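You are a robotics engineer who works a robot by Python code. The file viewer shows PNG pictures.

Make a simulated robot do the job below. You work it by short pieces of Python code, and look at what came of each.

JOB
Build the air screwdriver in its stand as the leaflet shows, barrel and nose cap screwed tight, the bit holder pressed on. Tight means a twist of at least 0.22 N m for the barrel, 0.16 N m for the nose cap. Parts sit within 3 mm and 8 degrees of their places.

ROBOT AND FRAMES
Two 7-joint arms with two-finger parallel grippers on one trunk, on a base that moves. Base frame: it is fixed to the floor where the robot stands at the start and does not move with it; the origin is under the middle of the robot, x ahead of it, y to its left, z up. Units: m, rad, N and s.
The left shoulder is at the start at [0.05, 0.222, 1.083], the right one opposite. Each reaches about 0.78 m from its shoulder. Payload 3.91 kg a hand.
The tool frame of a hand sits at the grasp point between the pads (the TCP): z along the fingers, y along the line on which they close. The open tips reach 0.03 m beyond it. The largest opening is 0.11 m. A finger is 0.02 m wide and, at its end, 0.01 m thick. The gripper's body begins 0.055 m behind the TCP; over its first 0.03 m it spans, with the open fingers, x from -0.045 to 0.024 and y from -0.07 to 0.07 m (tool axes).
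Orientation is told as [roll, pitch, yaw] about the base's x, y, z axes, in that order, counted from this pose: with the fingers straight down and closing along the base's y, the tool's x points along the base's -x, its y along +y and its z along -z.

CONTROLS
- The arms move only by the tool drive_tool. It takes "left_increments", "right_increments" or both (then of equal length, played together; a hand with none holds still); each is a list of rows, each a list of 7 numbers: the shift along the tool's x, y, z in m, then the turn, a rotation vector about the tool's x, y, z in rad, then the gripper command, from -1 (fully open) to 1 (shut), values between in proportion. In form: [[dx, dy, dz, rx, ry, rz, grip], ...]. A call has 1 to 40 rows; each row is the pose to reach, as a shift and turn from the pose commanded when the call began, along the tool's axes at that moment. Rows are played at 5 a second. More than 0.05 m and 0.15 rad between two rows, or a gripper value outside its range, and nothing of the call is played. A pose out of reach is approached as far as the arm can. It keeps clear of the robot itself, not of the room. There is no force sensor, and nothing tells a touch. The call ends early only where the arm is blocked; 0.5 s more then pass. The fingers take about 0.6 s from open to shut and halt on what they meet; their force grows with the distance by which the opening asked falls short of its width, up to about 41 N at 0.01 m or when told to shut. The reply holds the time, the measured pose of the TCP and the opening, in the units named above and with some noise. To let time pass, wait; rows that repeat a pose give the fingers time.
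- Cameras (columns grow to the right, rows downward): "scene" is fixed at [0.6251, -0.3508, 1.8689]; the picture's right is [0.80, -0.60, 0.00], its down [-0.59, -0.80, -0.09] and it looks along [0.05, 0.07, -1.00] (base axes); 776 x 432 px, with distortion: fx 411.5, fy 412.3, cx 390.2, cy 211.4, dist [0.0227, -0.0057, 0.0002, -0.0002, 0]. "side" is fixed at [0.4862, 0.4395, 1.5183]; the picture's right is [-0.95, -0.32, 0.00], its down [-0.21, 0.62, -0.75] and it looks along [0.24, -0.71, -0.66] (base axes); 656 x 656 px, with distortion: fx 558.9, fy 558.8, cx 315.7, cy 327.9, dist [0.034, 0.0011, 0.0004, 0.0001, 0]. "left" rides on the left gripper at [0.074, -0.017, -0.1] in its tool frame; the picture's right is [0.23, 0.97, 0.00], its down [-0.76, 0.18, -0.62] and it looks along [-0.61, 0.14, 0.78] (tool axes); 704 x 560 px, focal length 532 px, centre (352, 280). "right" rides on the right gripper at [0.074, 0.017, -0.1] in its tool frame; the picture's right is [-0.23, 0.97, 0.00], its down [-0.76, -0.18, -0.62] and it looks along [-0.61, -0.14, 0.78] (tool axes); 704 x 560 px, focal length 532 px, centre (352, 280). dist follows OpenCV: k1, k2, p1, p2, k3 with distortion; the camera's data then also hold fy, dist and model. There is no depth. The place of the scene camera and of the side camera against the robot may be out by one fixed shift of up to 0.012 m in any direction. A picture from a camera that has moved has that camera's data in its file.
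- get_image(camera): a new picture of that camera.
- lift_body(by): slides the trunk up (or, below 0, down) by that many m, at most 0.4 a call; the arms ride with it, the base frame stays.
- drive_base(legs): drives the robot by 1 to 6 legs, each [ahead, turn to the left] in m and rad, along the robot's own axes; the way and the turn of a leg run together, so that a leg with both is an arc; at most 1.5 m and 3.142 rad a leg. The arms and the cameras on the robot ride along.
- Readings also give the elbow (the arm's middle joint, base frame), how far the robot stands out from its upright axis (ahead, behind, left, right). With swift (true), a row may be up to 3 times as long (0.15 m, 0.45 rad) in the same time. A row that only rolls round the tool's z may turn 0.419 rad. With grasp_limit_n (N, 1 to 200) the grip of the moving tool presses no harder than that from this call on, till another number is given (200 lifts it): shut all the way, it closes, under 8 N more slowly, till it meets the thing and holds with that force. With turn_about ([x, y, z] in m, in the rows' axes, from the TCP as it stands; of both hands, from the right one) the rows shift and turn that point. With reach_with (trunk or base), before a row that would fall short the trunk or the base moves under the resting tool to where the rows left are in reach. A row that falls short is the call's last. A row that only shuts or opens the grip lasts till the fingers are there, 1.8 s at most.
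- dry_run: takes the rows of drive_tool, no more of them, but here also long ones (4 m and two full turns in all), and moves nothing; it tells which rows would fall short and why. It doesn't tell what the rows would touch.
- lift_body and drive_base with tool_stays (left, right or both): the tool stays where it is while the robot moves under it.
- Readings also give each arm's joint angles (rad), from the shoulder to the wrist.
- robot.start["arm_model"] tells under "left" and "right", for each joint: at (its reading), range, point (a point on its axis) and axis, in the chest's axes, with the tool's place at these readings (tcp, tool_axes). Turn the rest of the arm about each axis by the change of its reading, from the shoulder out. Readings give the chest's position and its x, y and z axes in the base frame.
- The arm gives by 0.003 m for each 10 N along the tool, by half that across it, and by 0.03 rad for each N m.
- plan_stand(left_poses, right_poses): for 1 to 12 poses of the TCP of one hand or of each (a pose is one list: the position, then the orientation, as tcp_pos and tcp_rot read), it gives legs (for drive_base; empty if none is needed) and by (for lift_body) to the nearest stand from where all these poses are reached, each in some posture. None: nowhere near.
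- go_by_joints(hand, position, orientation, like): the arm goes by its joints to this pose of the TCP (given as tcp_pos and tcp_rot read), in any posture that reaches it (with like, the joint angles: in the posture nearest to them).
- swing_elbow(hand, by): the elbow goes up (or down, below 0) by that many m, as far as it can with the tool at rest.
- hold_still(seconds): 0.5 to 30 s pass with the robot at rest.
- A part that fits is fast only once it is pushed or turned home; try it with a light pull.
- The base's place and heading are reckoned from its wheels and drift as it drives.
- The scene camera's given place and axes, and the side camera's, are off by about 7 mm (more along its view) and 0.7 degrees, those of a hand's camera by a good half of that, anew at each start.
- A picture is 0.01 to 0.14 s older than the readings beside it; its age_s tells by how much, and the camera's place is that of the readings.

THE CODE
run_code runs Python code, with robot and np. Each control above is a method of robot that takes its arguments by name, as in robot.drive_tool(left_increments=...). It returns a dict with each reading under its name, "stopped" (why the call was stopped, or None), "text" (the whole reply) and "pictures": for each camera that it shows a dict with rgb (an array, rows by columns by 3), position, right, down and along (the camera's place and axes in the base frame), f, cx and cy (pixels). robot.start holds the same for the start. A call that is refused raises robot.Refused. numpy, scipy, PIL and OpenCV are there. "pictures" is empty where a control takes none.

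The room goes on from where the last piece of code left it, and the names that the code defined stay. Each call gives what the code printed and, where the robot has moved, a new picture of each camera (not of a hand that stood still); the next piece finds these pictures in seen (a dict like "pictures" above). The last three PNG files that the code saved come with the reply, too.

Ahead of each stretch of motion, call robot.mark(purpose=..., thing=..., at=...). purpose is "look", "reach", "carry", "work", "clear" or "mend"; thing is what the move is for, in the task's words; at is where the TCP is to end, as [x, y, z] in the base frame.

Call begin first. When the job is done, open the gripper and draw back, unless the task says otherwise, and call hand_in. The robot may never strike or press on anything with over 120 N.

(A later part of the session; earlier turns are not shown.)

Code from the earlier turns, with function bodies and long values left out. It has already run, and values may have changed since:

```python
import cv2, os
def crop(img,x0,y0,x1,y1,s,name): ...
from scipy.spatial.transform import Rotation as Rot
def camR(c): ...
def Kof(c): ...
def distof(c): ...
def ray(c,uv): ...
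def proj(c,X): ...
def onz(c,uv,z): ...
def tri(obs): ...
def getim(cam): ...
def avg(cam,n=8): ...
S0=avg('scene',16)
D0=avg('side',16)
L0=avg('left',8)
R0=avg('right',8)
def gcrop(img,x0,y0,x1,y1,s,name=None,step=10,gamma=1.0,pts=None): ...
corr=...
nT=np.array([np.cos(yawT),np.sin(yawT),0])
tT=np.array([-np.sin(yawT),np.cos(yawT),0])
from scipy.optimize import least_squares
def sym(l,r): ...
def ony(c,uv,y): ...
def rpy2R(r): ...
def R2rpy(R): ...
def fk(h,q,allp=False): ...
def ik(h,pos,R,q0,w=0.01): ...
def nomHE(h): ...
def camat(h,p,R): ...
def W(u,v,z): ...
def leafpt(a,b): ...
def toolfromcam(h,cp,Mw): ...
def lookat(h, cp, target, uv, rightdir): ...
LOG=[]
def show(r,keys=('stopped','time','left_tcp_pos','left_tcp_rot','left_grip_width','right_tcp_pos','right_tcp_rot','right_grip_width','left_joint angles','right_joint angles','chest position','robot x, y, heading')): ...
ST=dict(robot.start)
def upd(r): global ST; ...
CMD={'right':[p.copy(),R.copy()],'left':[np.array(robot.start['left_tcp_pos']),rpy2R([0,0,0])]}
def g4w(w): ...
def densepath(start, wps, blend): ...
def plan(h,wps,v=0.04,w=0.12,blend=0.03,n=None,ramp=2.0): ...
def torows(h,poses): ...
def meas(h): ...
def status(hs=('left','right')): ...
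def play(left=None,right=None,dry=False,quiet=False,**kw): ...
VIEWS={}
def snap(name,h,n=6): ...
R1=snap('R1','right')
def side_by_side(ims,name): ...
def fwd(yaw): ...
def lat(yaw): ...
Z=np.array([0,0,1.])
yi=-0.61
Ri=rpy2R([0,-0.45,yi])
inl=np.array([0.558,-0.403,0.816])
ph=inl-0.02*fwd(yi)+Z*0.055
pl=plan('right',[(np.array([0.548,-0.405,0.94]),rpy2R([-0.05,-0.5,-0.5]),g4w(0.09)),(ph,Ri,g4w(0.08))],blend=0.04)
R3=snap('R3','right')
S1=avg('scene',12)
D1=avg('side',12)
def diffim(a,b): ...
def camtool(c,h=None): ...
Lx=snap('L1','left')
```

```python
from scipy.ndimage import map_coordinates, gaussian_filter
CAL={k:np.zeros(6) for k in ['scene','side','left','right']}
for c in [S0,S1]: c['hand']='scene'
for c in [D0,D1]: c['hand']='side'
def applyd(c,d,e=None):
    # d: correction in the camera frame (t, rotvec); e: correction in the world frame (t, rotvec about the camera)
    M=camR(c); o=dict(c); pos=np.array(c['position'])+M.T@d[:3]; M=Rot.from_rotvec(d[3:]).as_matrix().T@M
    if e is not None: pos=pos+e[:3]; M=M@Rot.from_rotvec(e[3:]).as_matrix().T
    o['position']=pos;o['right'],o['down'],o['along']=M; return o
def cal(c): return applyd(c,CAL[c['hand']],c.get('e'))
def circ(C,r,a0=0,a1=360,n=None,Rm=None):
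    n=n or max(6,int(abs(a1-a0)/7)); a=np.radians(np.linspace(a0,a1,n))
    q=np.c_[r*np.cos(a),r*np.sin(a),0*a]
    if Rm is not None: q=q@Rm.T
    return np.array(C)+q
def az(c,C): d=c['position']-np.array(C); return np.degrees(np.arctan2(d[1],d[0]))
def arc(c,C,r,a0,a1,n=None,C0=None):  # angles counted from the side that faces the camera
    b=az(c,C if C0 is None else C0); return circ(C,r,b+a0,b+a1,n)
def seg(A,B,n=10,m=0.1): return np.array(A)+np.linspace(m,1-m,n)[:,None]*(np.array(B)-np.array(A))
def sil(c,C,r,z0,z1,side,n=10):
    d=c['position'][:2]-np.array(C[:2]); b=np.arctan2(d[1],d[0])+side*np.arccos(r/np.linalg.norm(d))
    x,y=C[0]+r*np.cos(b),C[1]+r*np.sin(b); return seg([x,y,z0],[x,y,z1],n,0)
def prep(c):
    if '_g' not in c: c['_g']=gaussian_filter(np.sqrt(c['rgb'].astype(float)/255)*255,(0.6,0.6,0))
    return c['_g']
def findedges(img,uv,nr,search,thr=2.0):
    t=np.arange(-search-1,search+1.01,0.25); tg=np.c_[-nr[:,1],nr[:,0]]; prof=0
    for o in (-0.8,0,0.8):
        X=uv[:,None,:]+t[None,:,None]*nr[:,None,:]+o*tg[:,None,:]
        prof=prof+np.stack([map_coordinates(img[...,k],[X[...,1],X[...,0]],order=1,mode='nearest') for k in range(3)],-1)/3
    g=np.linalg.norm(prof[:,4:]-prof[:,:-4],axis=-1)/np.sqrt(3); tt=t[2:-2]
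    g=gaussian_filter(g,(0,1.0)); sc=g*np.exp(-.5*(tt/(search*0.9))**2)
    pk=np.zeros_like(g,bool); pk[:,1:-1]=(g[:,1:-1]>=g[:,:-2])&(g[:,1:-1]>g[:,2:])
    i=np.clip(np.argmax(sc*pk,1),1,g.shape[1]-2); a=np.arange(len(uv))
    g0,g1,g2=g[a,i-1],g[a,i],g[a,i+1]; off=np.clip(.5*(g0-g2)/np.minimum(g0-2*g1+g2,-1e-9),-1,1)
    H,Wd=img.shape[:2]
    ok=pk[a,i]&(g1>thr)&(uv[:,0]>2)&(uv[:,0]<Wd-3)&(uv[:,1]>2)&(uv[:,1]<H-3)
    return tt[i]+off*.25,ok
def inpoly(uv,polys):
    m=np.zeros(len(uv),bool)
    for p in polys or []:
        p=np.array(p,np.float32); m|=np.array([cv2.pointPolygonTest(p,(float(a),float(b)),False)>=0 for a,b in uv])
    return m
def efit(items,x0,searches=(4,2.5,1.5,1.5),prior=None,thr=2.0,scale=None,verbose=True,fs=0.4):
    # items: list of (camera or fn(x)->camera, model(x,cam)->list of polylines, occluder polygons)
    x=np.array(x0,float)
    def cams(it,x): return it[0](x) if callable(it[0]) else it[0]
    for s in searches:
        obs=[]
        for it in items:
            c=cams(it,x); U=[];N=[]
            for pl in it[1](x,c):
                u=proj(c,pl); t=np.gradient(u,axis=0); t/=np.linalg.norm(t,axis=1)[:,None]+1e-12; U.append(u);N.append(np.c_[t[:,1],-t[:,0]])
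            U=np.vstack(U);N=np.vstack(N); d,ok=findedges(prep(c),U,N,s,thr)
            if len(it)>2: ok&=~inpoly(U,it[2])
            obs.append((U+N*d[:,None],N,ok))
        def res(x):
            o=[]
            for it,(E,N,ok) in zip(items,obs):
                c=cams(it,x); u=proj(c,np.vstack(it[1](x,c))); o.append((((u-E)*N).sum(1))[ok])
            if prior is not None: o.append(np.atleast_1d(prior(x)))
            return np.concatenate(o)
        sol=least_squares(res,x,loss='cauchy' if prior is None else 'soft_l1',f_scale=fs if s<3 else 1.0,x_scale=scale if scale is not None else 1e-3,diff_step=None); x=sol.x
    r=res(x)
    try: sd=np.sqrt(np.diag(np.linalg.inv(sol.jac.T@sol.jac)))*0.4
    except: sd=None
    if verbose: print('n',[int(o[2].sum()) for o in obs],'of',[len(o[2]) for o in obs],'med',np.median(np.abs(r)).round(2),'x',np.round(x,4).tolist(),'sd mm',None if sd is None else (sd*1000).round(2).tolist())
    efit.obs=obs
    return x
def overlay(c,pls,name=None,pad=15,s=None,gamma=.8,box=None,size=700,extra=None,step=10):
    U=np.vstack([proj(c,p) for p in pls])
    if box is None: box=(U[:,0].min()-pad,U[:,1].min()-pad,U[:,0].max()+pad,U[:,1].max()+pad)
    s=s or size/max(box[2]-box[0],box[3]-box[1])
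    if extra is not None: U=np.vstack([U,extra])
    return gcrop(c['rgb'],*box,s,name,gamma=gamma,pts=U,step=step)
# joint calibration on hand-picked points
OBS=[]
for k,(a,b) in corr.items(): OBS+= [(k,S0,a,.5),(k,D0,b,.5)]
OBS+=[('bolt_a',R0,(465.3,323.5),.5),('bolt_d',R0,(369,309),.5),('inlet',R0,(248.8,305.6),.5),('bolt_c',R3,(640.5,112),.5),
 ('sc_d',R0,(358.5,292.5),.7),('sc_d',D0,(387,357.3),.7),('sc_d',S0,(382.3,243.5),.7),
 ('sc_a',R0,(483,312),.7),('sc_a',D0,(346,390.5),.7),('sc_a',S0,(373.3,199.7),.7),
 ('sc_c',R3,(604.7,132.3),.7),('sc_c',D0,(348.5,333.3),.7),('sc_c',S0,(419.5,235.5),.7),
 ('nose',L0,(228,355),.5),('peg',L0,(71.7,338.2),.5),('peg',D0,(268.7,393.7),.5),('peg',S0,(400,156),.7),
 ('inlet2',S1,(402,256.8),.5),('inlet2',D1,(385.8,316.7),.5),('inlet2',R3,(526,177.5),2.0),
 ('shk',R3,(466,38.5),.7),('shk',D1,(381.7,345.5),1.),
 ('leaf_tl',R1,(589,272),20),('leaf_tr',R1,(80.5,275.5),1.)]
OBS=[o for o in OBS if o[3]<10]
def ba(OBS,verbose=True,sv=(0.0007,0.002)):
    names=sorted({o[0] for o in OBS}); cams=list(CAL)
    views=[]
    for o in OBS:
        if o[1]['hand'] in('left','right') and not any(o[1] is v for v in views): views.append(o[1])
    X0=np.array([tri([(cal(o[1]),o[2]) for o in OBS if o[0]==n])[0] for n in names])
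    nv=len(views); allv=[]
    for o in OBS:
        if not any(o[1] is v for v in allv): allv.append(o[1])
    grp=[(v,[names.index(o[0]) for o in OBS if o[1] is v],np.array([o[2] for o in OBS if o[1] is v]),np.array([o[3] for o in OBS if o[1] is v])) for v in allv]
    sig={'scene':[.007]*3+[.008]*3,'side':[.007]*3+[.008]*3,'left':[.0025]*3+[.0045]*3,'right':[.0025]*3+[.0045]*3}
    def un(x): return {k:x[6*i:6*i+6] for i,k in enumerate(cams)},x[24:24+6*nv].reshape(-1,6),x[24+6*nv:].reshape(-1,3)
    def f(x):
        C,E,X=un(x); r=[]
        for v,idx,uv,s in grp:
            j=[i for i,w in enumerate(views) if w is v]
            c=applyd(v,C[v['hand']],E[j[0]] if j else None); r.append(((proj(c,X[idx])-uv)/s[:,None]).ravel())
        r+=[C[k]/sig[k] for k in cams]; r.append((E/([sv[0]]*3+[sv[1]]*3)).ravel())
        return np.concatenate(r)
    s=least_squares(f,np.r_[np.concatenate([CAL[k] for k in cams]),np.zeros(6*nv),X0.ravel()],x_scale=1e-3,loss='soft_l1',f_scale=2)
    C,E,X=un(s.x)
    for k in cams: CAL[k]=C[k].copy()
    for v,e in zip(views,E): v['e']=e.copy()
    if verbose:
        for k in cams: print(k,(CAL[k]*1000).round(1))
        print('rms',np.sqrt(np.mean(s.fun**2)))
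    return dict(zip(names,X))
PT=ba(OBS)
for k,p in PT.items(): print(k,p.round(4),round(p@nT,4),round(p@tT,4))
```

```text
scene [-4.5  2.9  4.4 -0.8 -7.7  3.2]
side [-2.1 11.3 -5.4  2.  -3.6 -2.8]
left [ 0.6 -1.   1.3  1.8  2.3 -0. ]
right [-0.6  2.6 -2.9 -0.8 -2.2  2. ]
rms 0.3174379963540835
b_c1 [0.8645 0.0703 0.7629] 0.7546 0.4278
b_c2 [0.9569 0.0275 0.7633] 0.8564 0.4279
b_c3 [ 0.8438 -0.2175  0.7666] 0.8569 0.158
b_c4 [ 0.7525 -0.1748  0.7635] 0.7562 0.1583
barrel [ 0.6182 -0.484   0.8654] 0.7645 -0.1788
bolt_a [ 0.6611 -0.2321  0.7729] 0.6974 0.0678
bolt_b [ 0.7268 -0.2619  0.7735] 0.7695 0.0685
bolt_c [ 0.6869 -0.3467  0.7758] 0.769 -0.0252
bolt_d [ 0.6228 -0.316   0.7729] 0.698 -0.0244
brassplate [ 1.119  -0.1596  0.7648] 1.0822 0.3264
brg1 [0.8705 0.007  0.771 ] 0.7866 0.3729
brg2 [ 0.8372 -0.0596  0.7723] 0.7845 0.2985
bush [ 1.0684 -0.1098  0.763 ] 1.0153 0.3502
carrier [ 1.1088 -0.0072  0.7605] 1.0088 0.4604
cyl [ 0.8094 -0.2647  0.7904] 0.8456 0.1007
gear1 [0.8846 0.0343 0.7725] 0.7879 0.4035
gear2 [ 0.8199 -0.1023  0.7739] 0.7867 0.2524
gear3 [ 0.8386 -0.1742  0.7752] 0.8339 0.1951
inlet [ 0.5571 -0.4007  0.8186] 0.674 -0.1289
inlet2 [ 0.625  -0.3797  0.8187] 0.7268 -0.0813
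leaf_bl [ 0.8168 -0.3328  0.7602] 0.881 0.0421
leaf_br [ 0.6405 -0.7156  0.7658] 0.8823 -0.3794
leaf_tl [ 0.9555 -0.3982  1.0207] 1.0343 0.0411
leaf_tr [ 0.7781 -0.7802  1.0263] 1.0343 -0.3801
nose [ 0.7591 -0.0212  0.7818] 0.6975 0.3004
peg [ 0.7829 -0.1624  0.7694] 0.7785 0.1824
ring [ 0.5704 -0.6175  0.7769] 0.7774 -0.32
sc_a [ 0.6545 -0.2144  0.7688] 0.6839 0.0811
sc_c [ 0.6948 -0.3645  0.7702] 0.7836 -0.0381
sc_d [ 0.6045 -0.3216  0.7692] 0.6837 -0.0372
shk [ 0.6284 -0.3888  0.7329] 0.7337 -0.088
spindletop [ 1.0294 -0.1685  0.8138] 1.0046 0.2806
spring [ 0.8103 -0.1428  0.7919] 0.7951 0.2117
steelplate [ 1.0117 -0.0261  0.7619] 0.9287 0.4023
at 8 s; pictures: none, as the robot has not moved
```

```python
OBS=[o for o in OBS if o[0]!='shk']
EQZ=[['bolt_a','bolt_b','bolt_c','bolt_d'],['b_c1','b_c2','b_c3','b_c4'],['leaf_bl','leaf_br'],['leaf_tl','leaf_tr'],['sc_a','sc_c','sc_d'],['gear1','gear2','gear3'],['brg1','brg2'],['inlet','inlet2']]
def ba(OBS,verbose=True,sv=(0.0007,0.002),fix=None):
    names=sorted({o[0] for o in OBS}); cams=list(CAL)
    views=[]
    for o in OBS:
        if o[1]['hand'] in('left','right') and not any(o[1] is v for v in views): views.append(o[1])
    X0=np.array([tri([(cal(o[1]),o[2]) for o in OBS if o[0]==n])[0] for n in names])
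    nv=len(views); allv=[]
    for o in OBS:
        if not any(o[1] is v for v in allv): allv.append(o[1])
    grp=[(v,[names.index(o[0]) for o in OBS if o[1] is v],np.array([o[2] for o in OBS if o[1] is v]),np.array([o[3] for o in OBS if o[1] is v])) for v in allv]
    sig={'scene':[.007]*3+[.008]*3,'side':[.007]*3+[.008]*3,'left':[.0025]*3+[.0045]*3,'right':[.0025]*3+[.0045]*3}
    eq=[[names.index(n) for n in g if n in names] for g in EQZ]
    def un(x): return {k:x[6*i:6*i+6] for i,k in enumerate(cams)},x[24:24+6*nv].reshape(-1,6),x[24+6*nv:].reshape(-1,3)
    def f(x):
        C,E,X=un(x); r=[]
        for v,idx,uv,s in grp:
            j=[i for i,w in enumerate(views) if w is v]
            c=applyd(v,C[v['hand']],E[j[0]] if j else None); r.append(((proj(c,X[idx])-uv)/s[:,None]).ravel())
        r+=[C[k]/sig[k] for k in cams]; r.append((E/([sv[0]]*3+[sv[1]]*3)).ravel())
        r+=[(X[g,2]-X[g,2].mean())/0.0001 for g in eq if len(g)>1]
        return np.concatenate(r)
    s=least_squares(f,np.r_[np.concatenate([CAL[k] for k in cams]),np.zeros(6*nv),X0.ravel()],x_scale=1e-3,loss='soft_l1',f_scale=2)
    C,E,X=un(s.x)
    for k in cams: CAL[k]=C[k].copy()
    for v,e in zip(views,E): v['e']=e.copy()
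    if verbose:
        for k in cams: print(k,(CAL[k]*1000).round(1))
        print('rms',np.sqrt(np.mean(s.fun**2)))
    return dict(zip(names,X))
PT=ba(OBS)
for k in ['bolt_a','bolt_b','bolt_c','bolt_d','sc_a','inlet','inlet2','b_c1','brassplate','leaf_bl','barrel']: p=PT[k]; print(k,p.round(4),round(p@nT,4),round(p@tT,4))
c3=cal(R3); c0=cal(R0)
print('table z from stand corner', tri([(c0,(358,284.5)),(cal(D0),(386.5,362))]), tri([(c3,(595.5,114)),(cal(S0),(419.5,235.5))]))
def sq(C,a,yaw,z): 
    return [np.array([C[0],C[1],z])+a*(sx*fwd(yaw)+sy*lat(yaw)) for sx,sy in [(-1,-1),(-1,1),(1,1),(1,-1)]]
def inletm(x,c):
    X,Y,zt,rt,zg1,zg0,rg,a,yaw,z0=x
    s=sq((X,Y),a,yaw,z0)
    return [circ([X,Y,zt],rt),arc(c,[X,Y,zg1],rg,-75,75),arc(c,[X,Y,zg0],rg,-75,75),seg(s[0],s[1]),seg(s[0],s[3],8,.15),seg(s[0],s[0]+Z*.015,5),seg(s[1],s[1]+Z*.012,5)]
x0=[*PT['inlet2'],0.019,0.800,0.787,0.0235,0.012,-0.73,0.759]
overlay(c3,inletm(x0,c3),'a.png',size=900)
```

```text
scene [-7.5  4.3  3.1  1.2 -6.6  1.2]
side [ 2.7  4.8 -6.2 -3.6 -7.5 -1.4]
left [ 0.9 -0.3  1.1  0.6  2.5 -0.2]
right [-0.5  2.1 -4.1 -1.  -0.9  4.1]
rms 0.38164596184520994
bolt_a [ 0.6597 -0.2308  0.7758] 0.6956 0.0684
bolt_b [ 0.7256 -0.2604  0.7758] 0.7678 0.0693
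bolt_c [ 0.6866 -0.3456  0.7759] 0.7683 -0.0244
bolt_d [ 0.6214 -0.3143  0.7758] 0.6959 -0.0235
sc_a [ 0.6535 -0.2131  0.7711] 0.6825 0.0818
inlet [ 0.5565 -0.3994  0.8197] 0.6729 -0.1279
inlet2 [ 0.6239 -0.3785  0.8197] 0.7253 -0.0806
b_c1 [0.8624 0.0715 0.7677] 0.7521 0.4279
brassplate [ 1.117  -0.1575  0.7684] 1.0795 0.3275
leaf_bl [ 0.8155 -0.3306  0.763 ] 0.8789 0.0435
barrel [ 0.6174 -0.4827  0.8662] 0.7633 -0.1779
table z from stand corner (array([ 0.60407388, -0.32039782,  0.75874764]), [array([ 0.1, -0.3]), array([-0.1, -0.1])]) (array([ 0.6957795 , -0.36341695,  0.75742579]), [array([ 2.1, -1. ]), array([0.2, 0.3])])
at 8 s; pictures: a.png
```

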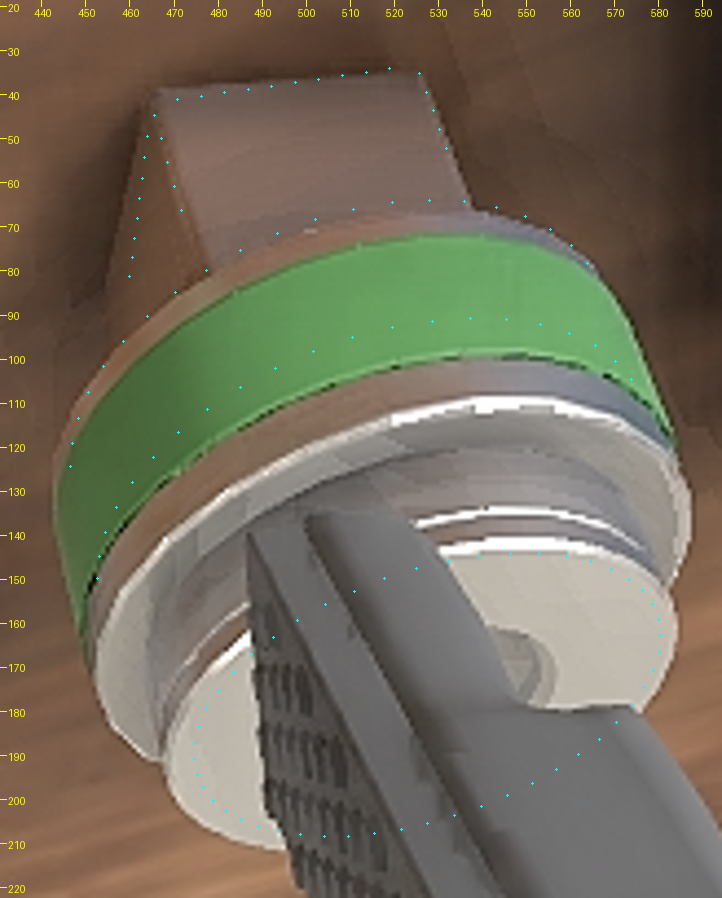

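```python
x0=[*PT['inlet2'],0.020,0.8045,0.7905,0.024,0.0125,-0.75,0.759]
occ=[[(484,136),(520,131),(550,175),(580,175),(640,290),(500,290)]]
xi=efit([(c3,inletm,occ)],x0,prior=lambda x:[(x[2]-0.8197)*3000,(x[9]-0.759)*300],scale=[1e-3]*8+[.02,1e-3])
overlay(c3,inletm(xi,c3),'a.png',size=800)
print(np.degrees(xi[8]))
```

```text
n [99] of [121] med 0.23 x [0.6237, -0.3791, 0.8197, 0.021, 0.8053, 0.7924, 0.0253, 0.0126, -0.7901, 0.7588] sd mm [0.21, 0.09, 0.13, 0.05, 0.2, 0.21, 0.09, 0.06, 5.04, 0.25]
-45.27172337784643
at 8 s; pictures: a.png
```

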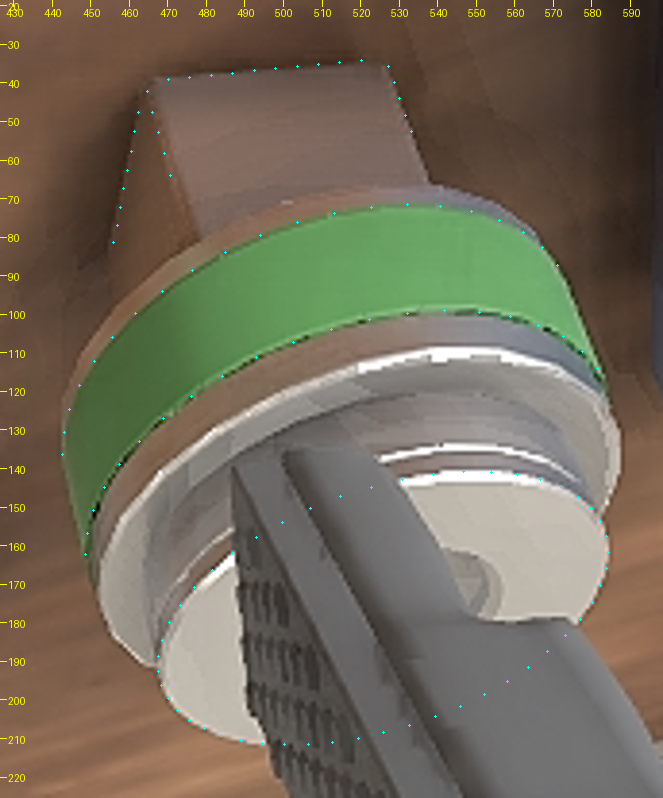

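```python
inl=np.array([xi[0],xi[1],0])
pg=inl-0.002*fwd(yi)+Z*0.826
robot.mark(purpose='reach',thing='inlet body (step 2)',at=pg.tolist())
pl=plan('right',[(pg-0.012*fwd(yi)+Z*0.04,Ri),(pg,Ri)],v=[0.03,0.015],blend=0.02)
r=play(right=pl)
R4=snap('R4','right'); c4=cal(R4)
overlay(c4,inletm(xi,c4),'a.png',size=900,pad=70)
```

```text
t 9.3 rows 7 chest [-0.0004, -0.0007, 1.0902]
right p [ 0.6214 -0.3782  0.8271] err mm [-0.6 -0.2  1.1] rot err [0.0013 0.0003 0.0014] w 0.0797 q [1.24, 0.72, -1.28, 1.07, -2.2, 1.25, -2.14]
at 9 s; pictures: scene, right, side, a.png
```

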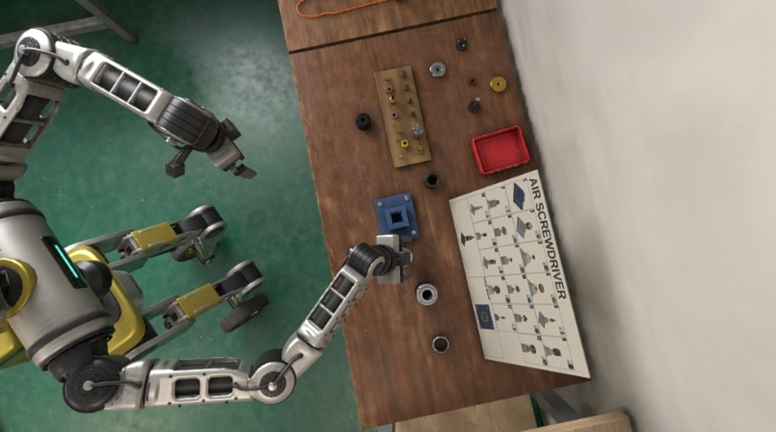

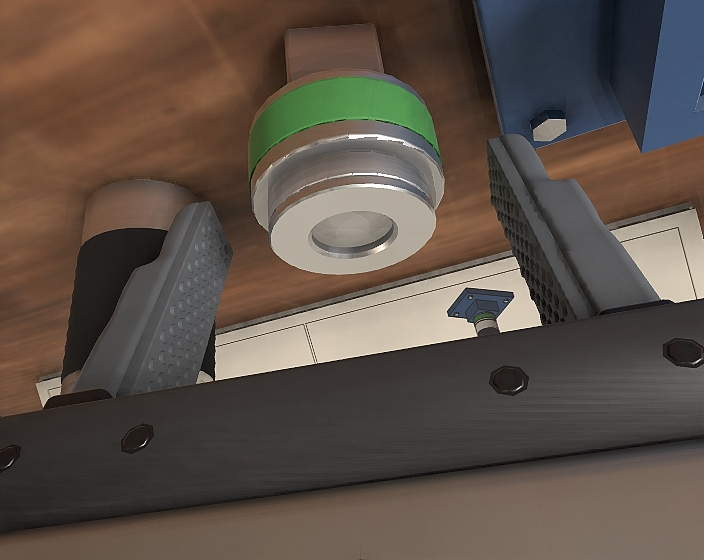

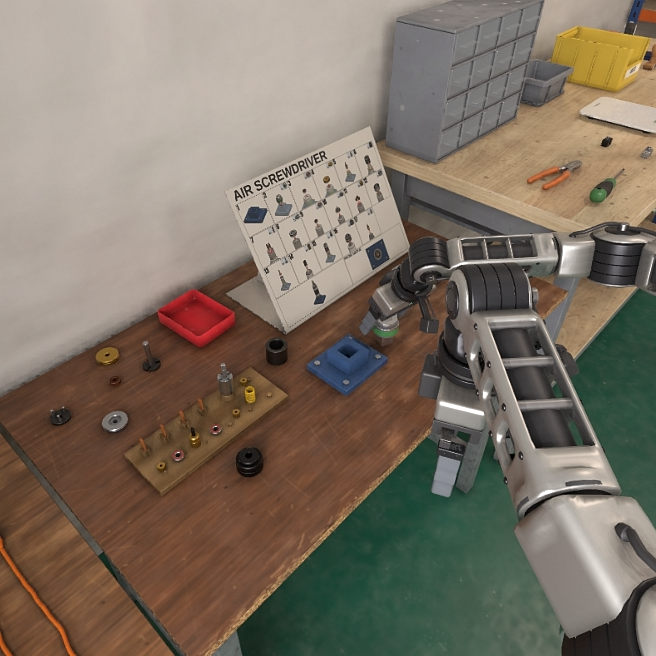

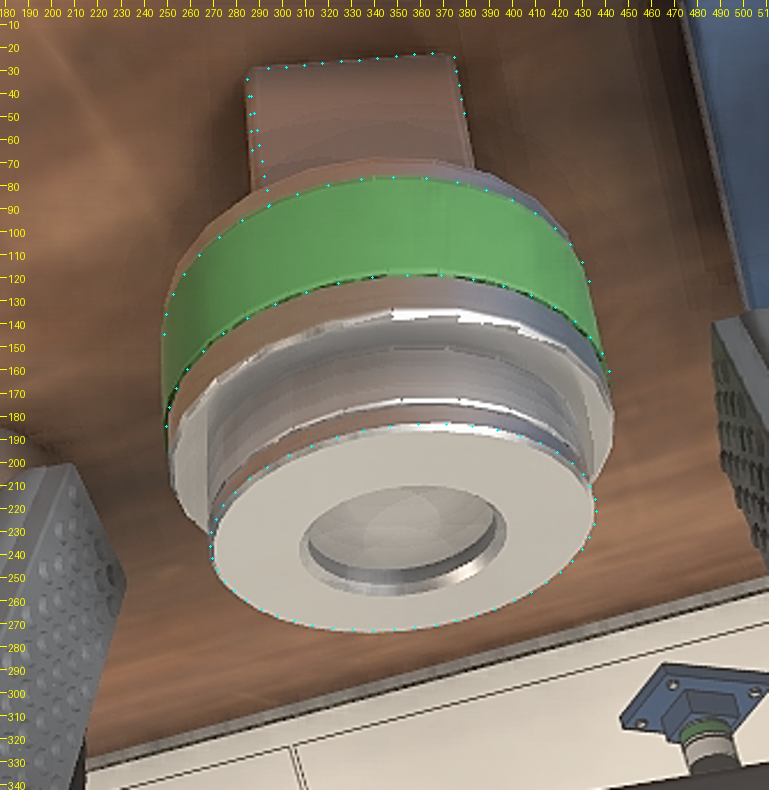

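```python
side_by_side([gcrop(R1['rgb'],135,200,200,275,6,gamma=.5),gcrop(R1['rgb'],530,112,600,205,6,gamma=.5),gcrop(R0['rgb'],530,112,600,205,6,gamma=.6)],'a.png')
side_by_side([gcrop(R4['rgb'],175,190,245,270,8,gamma=.6),gcrop(R4['rgb'],475,122,545,215,8,gamma=.6)],'b.png')
side_by_side([gcrop(L0['rgb'],85,110,155,215,7,gamma=.6),gcrop(L0['rgb'],515,205,595,290,7,gamma=.6)],'c.png')
def toolcam(h):
    c=camat(h,np.zeros(3),np.eye(3)); c['hand']=h; return cal(c)
def fingerpt(h,uv,y):
    c=toolcam(h); d=ray(c,uv); return c['position']+d*(y-c['position'][1])/d[1]
for uv,y in [((160,211.5),-.055),((188,261),-.055),((543.5,127.5),.055),((544,192),.055),((208,200.5),-.04),((233,251.5),-.04),((487,139.5),.04),((491,200),.04)]:
    print(uv,(fingerpt('right',uv,y)*1000).round(1))
```

```text
(160, 211.5) [  9.6 -55.   27.2]
(188, 261) [ -9.1 -55.   27.9]
(543.5, 127.5) [ 5.4 55.  36.1]
(544, 192) [-15.5  55.   36.5]
(208, 200.5) [ 10.  -40.   26.8]
(233, 251.5) [ -8.8 -40.   27.7]
(487, 139.5) [ 4.2 40.  38.8]
(491, 200) [-17.3  40.   40.8]
at 9 s; pictures: a.png, b.png, c.png
```

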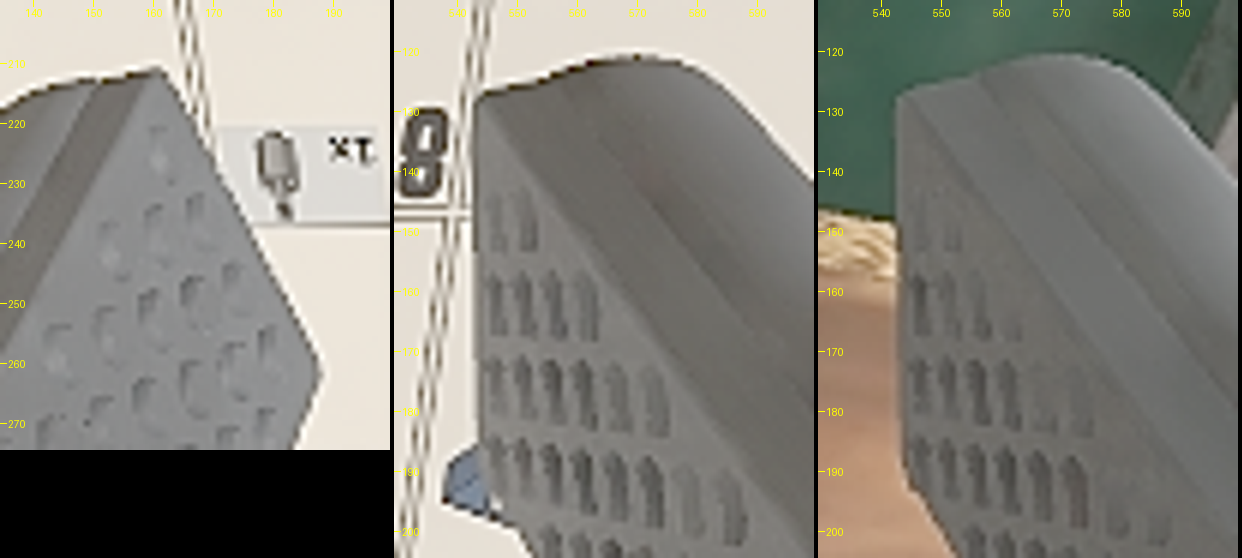

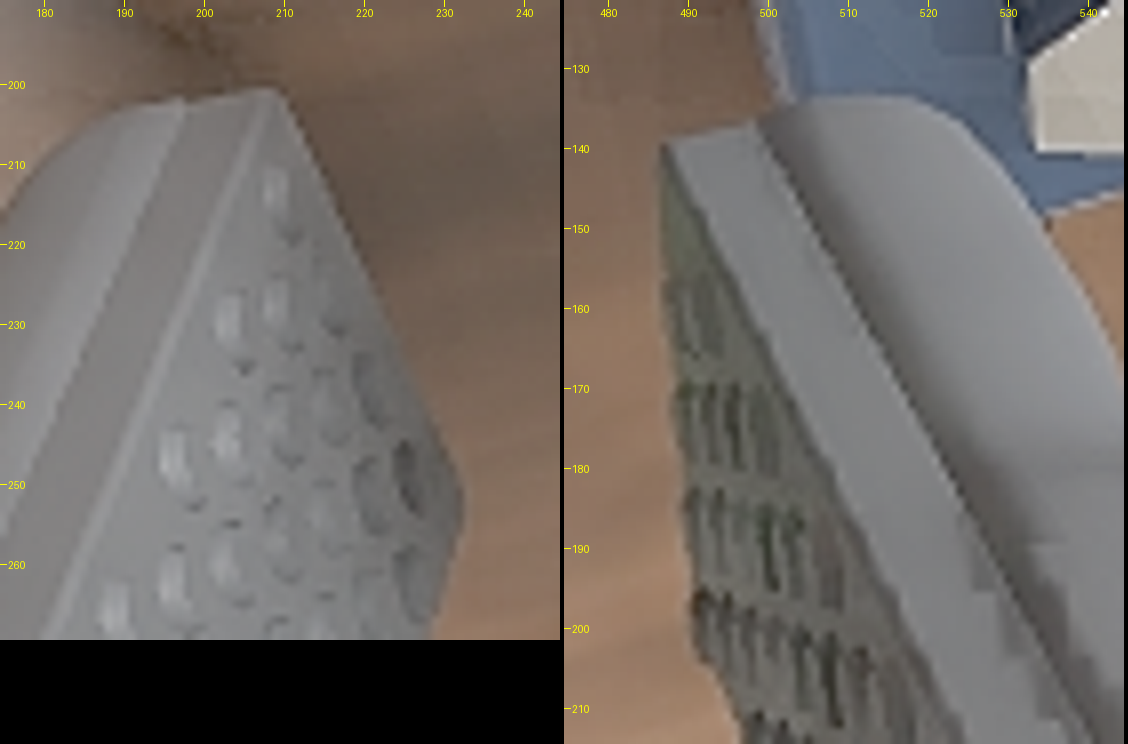

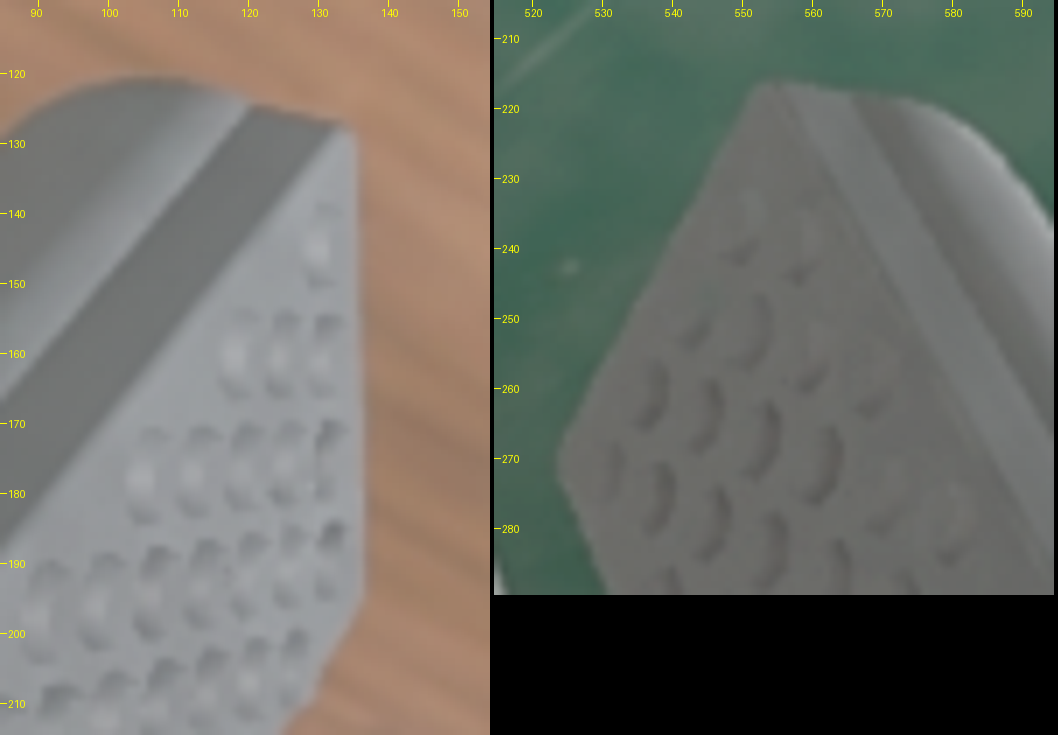

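```python
def fingerlines(w,hw=0.01,zt=0.03,zmin=-0.005,which=None):
    L=[]
    for s in (-1,1):
        y=s*w/2
        L+=[seg([hw,y,zt],[-hw,y,zt],10,.15),seg([-hw,y,zt],[-hw,y,zmin],12,.1),seg([hw,y,zt],[hw,y,zmin-0.01],14,.08)]
    return L
def tcam(v,d):
    c=camat(v['hand'],np.zeros(3),np.eye(3)); c['rgb']=v['rgb']; c['_g']=prep(v); return applyd(c,d)
def initfinger(h,obs):
    sig=np.array([.003]*3+[.005]*3)
    def f(d):
        c=applyd(camat(h,np.zeros(3),np.eye(3)),d)
        return np.r_[np.concatenate([proj(c,X)-uv for X,uv in obs]),d/sig]
    s=least_squares(f,np.zeros(6),x_scale=1e-3); print(h,(s.x*1000).round(1),s.fun.round(1)); return s.x
dR=initfinger('right',[([.01,-.055,.03],(160.5,210)),([-.01,-.055,.03],(188.5,261.5)),([.01,.055,.03],(542.5,127)),([-.01,.055,.03],(543.5,191.5)),([.01,-.03985,.03],(209,200)),([-.01,-.03985,.03],(233,251.5)),([.01,.03985,.03],(486.5,139)),([-.01,.03985,.03],(490.5,202))])
dL=initfinger('left',[([.01,-.055,.03],(135,127.5)),([-.01,-.055,.03],(136.5,195)),([.01,.055,.03],(552.5,215.5)),([-.01,.055,.03],(523,270))])
side_by_side([overlay(tcam(R4,dR),fingerlines(.0797)[:3]),overlay(tcam(R4,dR),fingerlines(.0797)[3:])],'a.png')
side_by_side([overlay(tcam(L0,dL),fingerlines(.11)[:3]),overlay(tcam(L0,dL),fingerlines(.11)[3:])],'b.png')
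```

```text
right [ 0.4  1.  -6.1 -1.8  0.9  2. ] [-0.1 -1.   0.2  0.5  0.6 -0.2  0.2  0.2 -0.4 -1.3  0.6  1.6 -1.1  0.2
  0.1  0.2  0.1  0.3 -2.  -0.4  0.2  0.4]
left [ 1.3 -2.1  6.  -1.5 -0.9  0.3] [ 0.3 -1.4  0.4  1.6  0.3 -1.1 -1.1  1.1  0.4 -0.7  2.  -0.3 -0.2  0.1]
at 9 s; pictures: a.png, b.png
```

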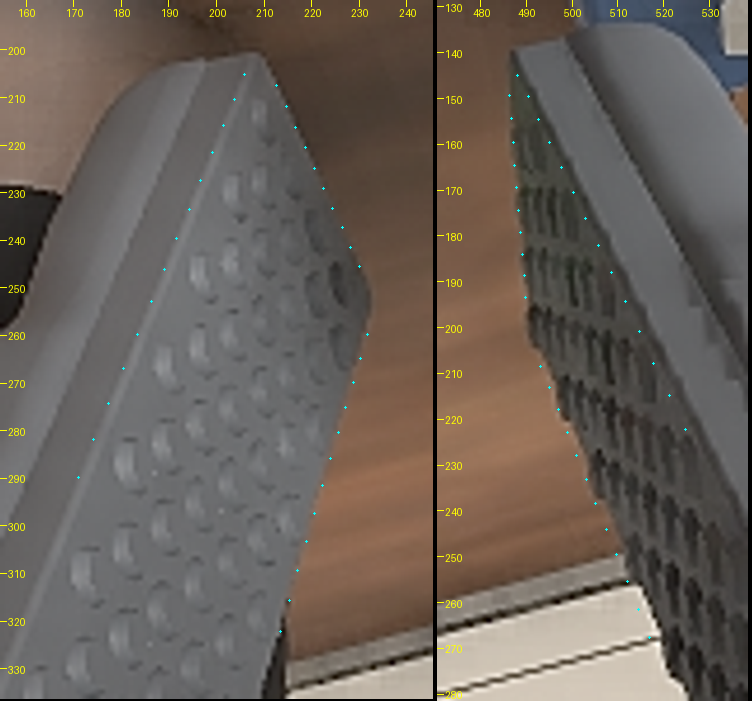

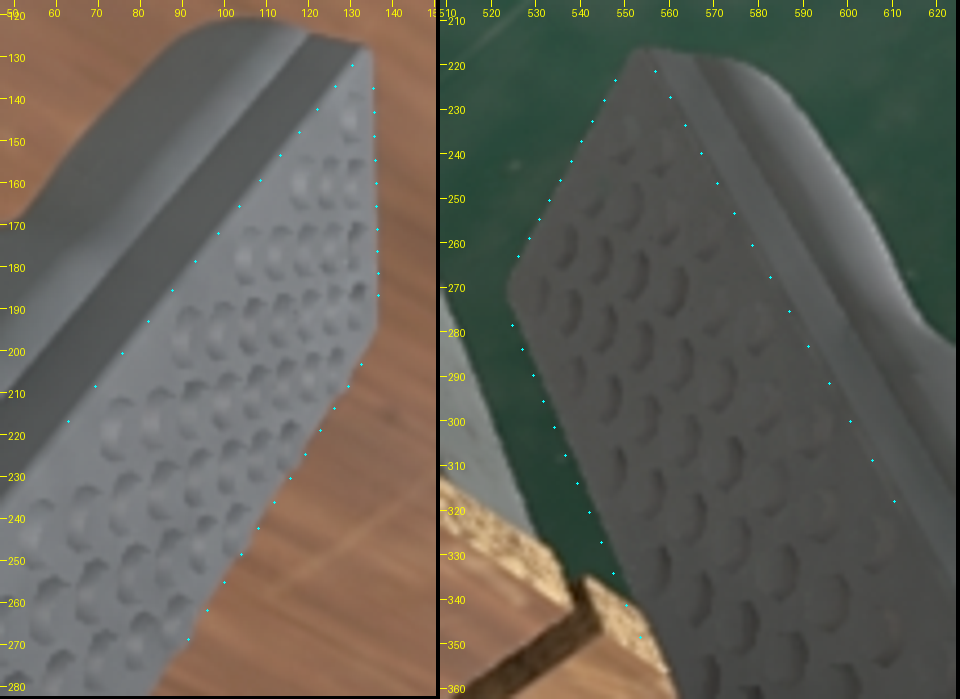

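```python
FOBS={'right':[([.01,-.055,.03],(160.5,210)),([-.01,-.055,.03],(188.5,261.5)),([.01,.055,.03],(542.5,127)),([-.01,.055,.03],(543.5,191.5)),([.01,-.03985,.03],(209,200)),([-.01,-.03985,.03],(233,251.5)),([.01,.03985,.03],(486.5,139)),([-.01,.03985,.03],(490.5,202))],
'left':[([.01,-.055,.03],(135,127.5)),([-.01,-.055,.03],(136.5,195)),([.01,.055,.03],(552.5,215.5)),([-.01,.055,.03],(523,270))]}
def ba(OBS,verbose=True,sv=(0.0003,0.001)):
    names=sorted({o[0] for o in OBS}); cams=list(CAL)
    views=[]
    for o in OBS:
        if o[1]['hand'] in('left','right') and not any(o[1] is v for v in views): views.append(o[1])
    X0=np.array([tri([(cal(o[1]),o[2]) for o in OBS if o[0]==n])[0] for n in names])
    nv=len(views); allv=[]
    for o in OBS:
        if not any(o[1] is v for v in allv): allv.append(o[1])
    grp=[(v,[names.index(o[0]) for o in OBS if o[1] is v],np.array([o[2] for o in OBS if o[1] is v]),np.array([o[3] for o in OBS if o[1] is v])) for v in allv]
    sig={'scene':[.005,.005,.01]+[.008]*3,'side':[.005,.005,.01]+[.008]*3,'left':[.0025,.0025,.006]+[.0045]*3,'right':[.0025,.0025,.006]+[.0045]*3}
    eq=[[names.index(n) for n in g if n in names] for g in EQZ]
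    def un(x): return {k:x[6*i:6*i+6] for i,k in enumerate(cams)},x[24:24+6*nv].reshape(-1,6),x[24+6*nv:].reshape(-1,3)
    def f(x):
        C,E,X=un(x); r=[]
        for v,idx,uv,s in grp:
            j=[i for i,w in enumerate(views) if w is v]
            c=applyd(v,C[v['hand']],E[j[0]] if j else None); r.append(((proj(c,X[idx])-uv)/s[:,None]).ravel())
        r+=[C[k]/sig[k] for k in cams]; r.append((E/([sv[0]]*3+[sv[1]]*3)).ravel())
        r+=[(X[g,2]-X[g,2].mean())/0.0001 for g in eq if len(g)>1]
        for h in FOBS:
            c=applyd(camat(h,np.zeros(3),np.eye(3)),C[h]); r.append((proj(c,[o[0] for o in FOBS[h]])-[o[1] for o in FOBS[h]]).ravel()/1.0)
        return np.concatenate(r)
    s=least_squares(f,np.r_[np.concatenate([CAL[k] for k in cams]),np.zeros(6*nv),X0.ravel()],x_scale=1e-3,loss='soft_l1',f_scale=2)
    C,E,X=un(s.x)
    for k in cams: CAL[k]=C[k].copy()
    for v,e in zip(views,E): v['e']=e.copy()
    if verbose:
        for k in cams: print(k,(CAL[k]*1000).round(1))
        print('rms',np.sqrt(np.mean(s.fun**2)),'view shifts',[(e*1000).round(1).tolist() for e in E])
    return dict(zip(names,X))
gcrop(R4['rgb'],460,0,704,240,5,'a.png',gamma=.6)
gcrop(D0['rgb'],300,325,395,400,12,'b.png',gamma=.6,step=5)
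```

```text
at 9 s; pictures: a.png, b.png
```

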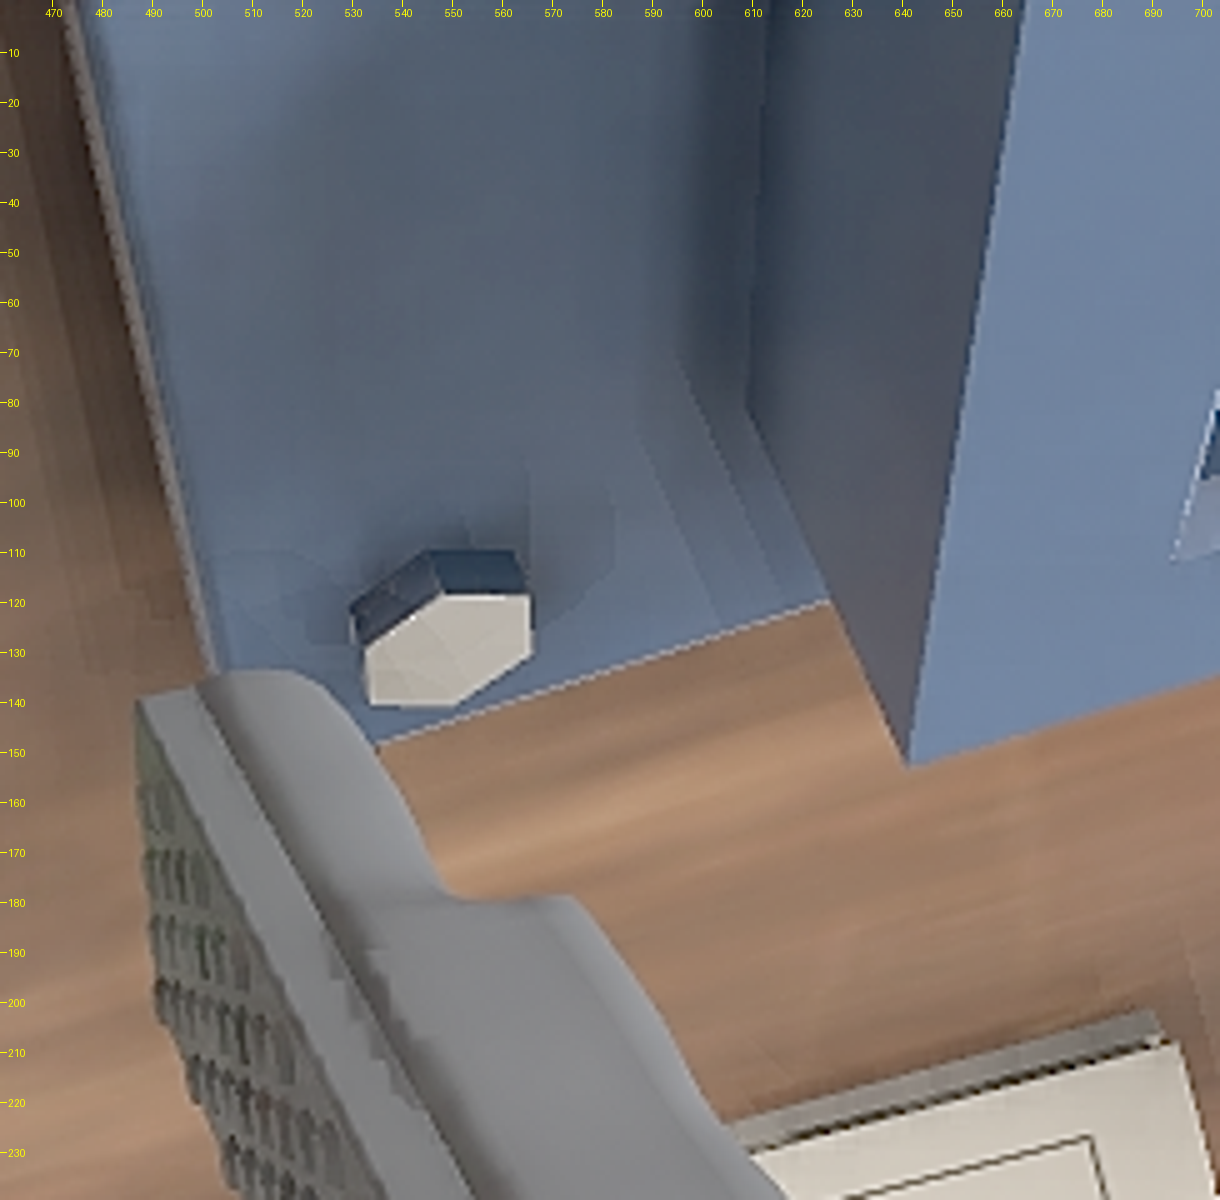

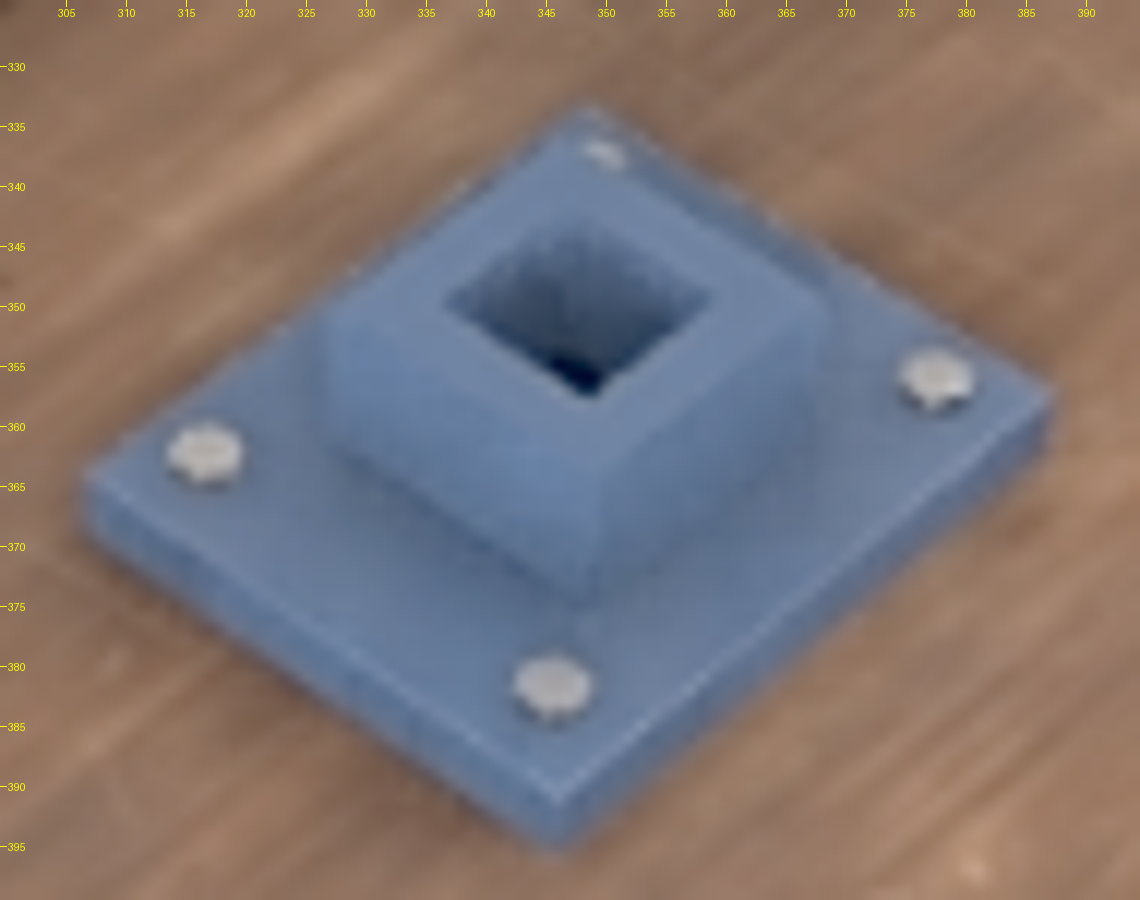

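```python
OBS=[o for o in OBS if not (o[0]=='bolt_c' and o[1] is D0) and not (o[0]=='inlet2' and o[1] is R3)]
OBS+=[('bolt_c',R4,(549.3,129.6),.4),('inlet2',R4,(352.2,232.0),1.),('blk_c',R4,(641.3,153),.5),('blk_c',S0,(408.3,225),.7),
('blk_a',S0,(384.3,208.5),.7),('blk_a',D0,(348.7,363.3),.7),('blk_d',S0,(388.7,228.7),.7),('blk_d',D0,(368.3,350),.7),('blk_d',R0,(387.5,338.5),.7),
('sock',D0,(347.6,349.7),.5),('sock',S0,(396,217),.5),('leaf_bl',R4,(689,201),2.)]
EQZ+=[['blk_a','blk_c','blk_d','sock']]
OBS=[o for o in OBS if not (o[0]=='leaf_bl' and o[1] is R4)]
PT=ba(OBS)
for k in ['bolt_a','bolt_b','bolt_c','bolt_d','sc_a','blk_a','blk_c','blk_d','sock','inlet2','b_c1','brassplate','barrel']: p=PT[k]; print(k,p.round(4),round(p@nT,4),round(p@tT,4))
c3=cal(R3);c4=cal(R4)
def inletm4(x,c):
    L=inletm(x,c); return L[:4]+L[5:]
xi=efit([(c3,inletm,occ),(c4,inletm4)],xi,scale=[1e-3]*8+[.02,1e-3])
print('in tool',CMD['right'][1].T@(np.r_[xi[:2],0.8]-camtool(R4)[0]))
```

```text
scene [-6.9  3.   4.1  0.4 -8.8  1.1]
side [ 2.6  5.3 -7.  -4.4 -6.7 -2.7]
left [ 0.9 -2.2  6.1 -1.9  1.8 -0. ]
right [ 0.6  1.  -6.2 -2.  -0.3  2.9]
rms 0.44038085110637903 view shifts [[0.1, 0.0, 0.1, 0.0, -0.6, 0.1], [0.0, -0.1, 0.0, -0.2, -0.1, -0.2], [0.0, 0.0, 0.0, 0.1, -0.1, 0.2], [-0.1, -0.0, -0.1, 0.5, 0.5, -0.3], [0.0, 0.0, 0.0, 0.0, 0.0, 0.1]]
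bolt_a [ 0.6586 -0.2293  0.7753] 0.6939 0.0693
bolt_b [ 0.7244 -0.2593  0.7753] 0.7663 0.0699
bolt_c [ 0.6864 -0.3433  0.7753] 0.7671 -0.0224
bolt_d [ 0.6203 -0.313   0.7753] 0.6944 -0.0227
sc_a [ 0.652  -0.2116  0.7711] 0.6805 0.0826
blk_a [ 0.6601 -0.2511  0.7999] 0.7045 0.0502
blk_c [ 0.6856 -0.3218  0.7999] 0.7574 -0.0032
blk_d [ 0.6366 -0.3     0.7999] 0.7038 -0.0041
sock [ 0.672  -0.2858  0.7999] 0.7298 0.0237
inlet2 [ 0.6228 -0.3767  0.8193] 0.7235 -0.0794
b_c1 [0.861  0.0727 0.7674] 0.7503 0.4285
brassplate [ 1.1155 -0.1561  0.7677] 1.0775 0.3281
barrel [ 0.6164 -0.4812  0.8663] 0.7617 -0.177
n [84, 106] of [121, 113] med 0.28 x [0.6229, -0.3767, 0.8204, 0.0206, 0.8054, 0.7919, 0.025, 0.0128, -0.7811, 0.7609] sd mm [0.11, 0.08, 0.08, 0.04, 0.11, 0.13, 0.08, 0.04, 4.09, 0.22]
in tool [0.01251294 0.00167189 0.02395666]
at 9 s; pictures: none, as the robot has not moved
```

```python
TZ=0.760
def Rz(a): return Rot.from_rotvec([0,0,a]).as_matrix()
pg2=pg+0.0015*lat(yi)
robot.mark(purpose='reach',thing='inlet body (step 2)',at=pg2.tolist())
r=play(right=[(pg2,Ri,g4w(0.062)),(pg2,Ri,g4w(0.046)),(pg2,Ri,1.0),(pg2,Ri,1.0)],grasp_limit_n=30)
R5=snap('R5','right')
dy=0.35; Ri2=Rz(dy)@Ri
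sock=np.array([0.6725,-0.2862,0.800])
off=pg2-np.r_[xi[:2],TZ]
ph=sock+Rz(dy)@off+Z*0.008
robot.mark(purpose='carry',thing='inlet body (step 2)',at=ph.tolist())
pl=plan('right',[(pg2+Z*0.062,Ri),(ph+Z*0.012,Ri2),(ph,Ri2)],v=[0.025,0.03,0.012],blend=[0.012,0.008])
rr=play(right=pl,dry=True)
if 'every row' in rr['text'] and 0.045<ST['right_grip_width']<0.052:
    r=play(right=pl)
    R6=snap('R6','right')
    gcrop(R6['rgb'],160,0,560,300,3.5,'a.png',gamma=.7)
```

```text
t 11.0 rows 4 chest [-0.0004, -0.0007, 1.0902]
right p [ 0.6229 -0.3771  0.8251] err mm [ 0.  -0.4 -0.9] rot err [0.0013 0.0003 0.0014] w 0.0485 q [1.24, 0.71, -1.28, 1.06, -2.2, 1.25, -2.14]
9 rows; every row is in reach
t 13.1 rows 9 chest [-0.0002, -0.0008, 1.0902]
right p [ 0.672  -0.2871  0.8743] err mm [-0.5 -0.9  0.3] rot err [-0.0024  0.0017  0.0047] w 0.0485 q [1.36, 0.5, -1.28, 0.88, -2.1, 1.24, -2.49]
at 13 s; pictures: scene, right, side, a.png
```

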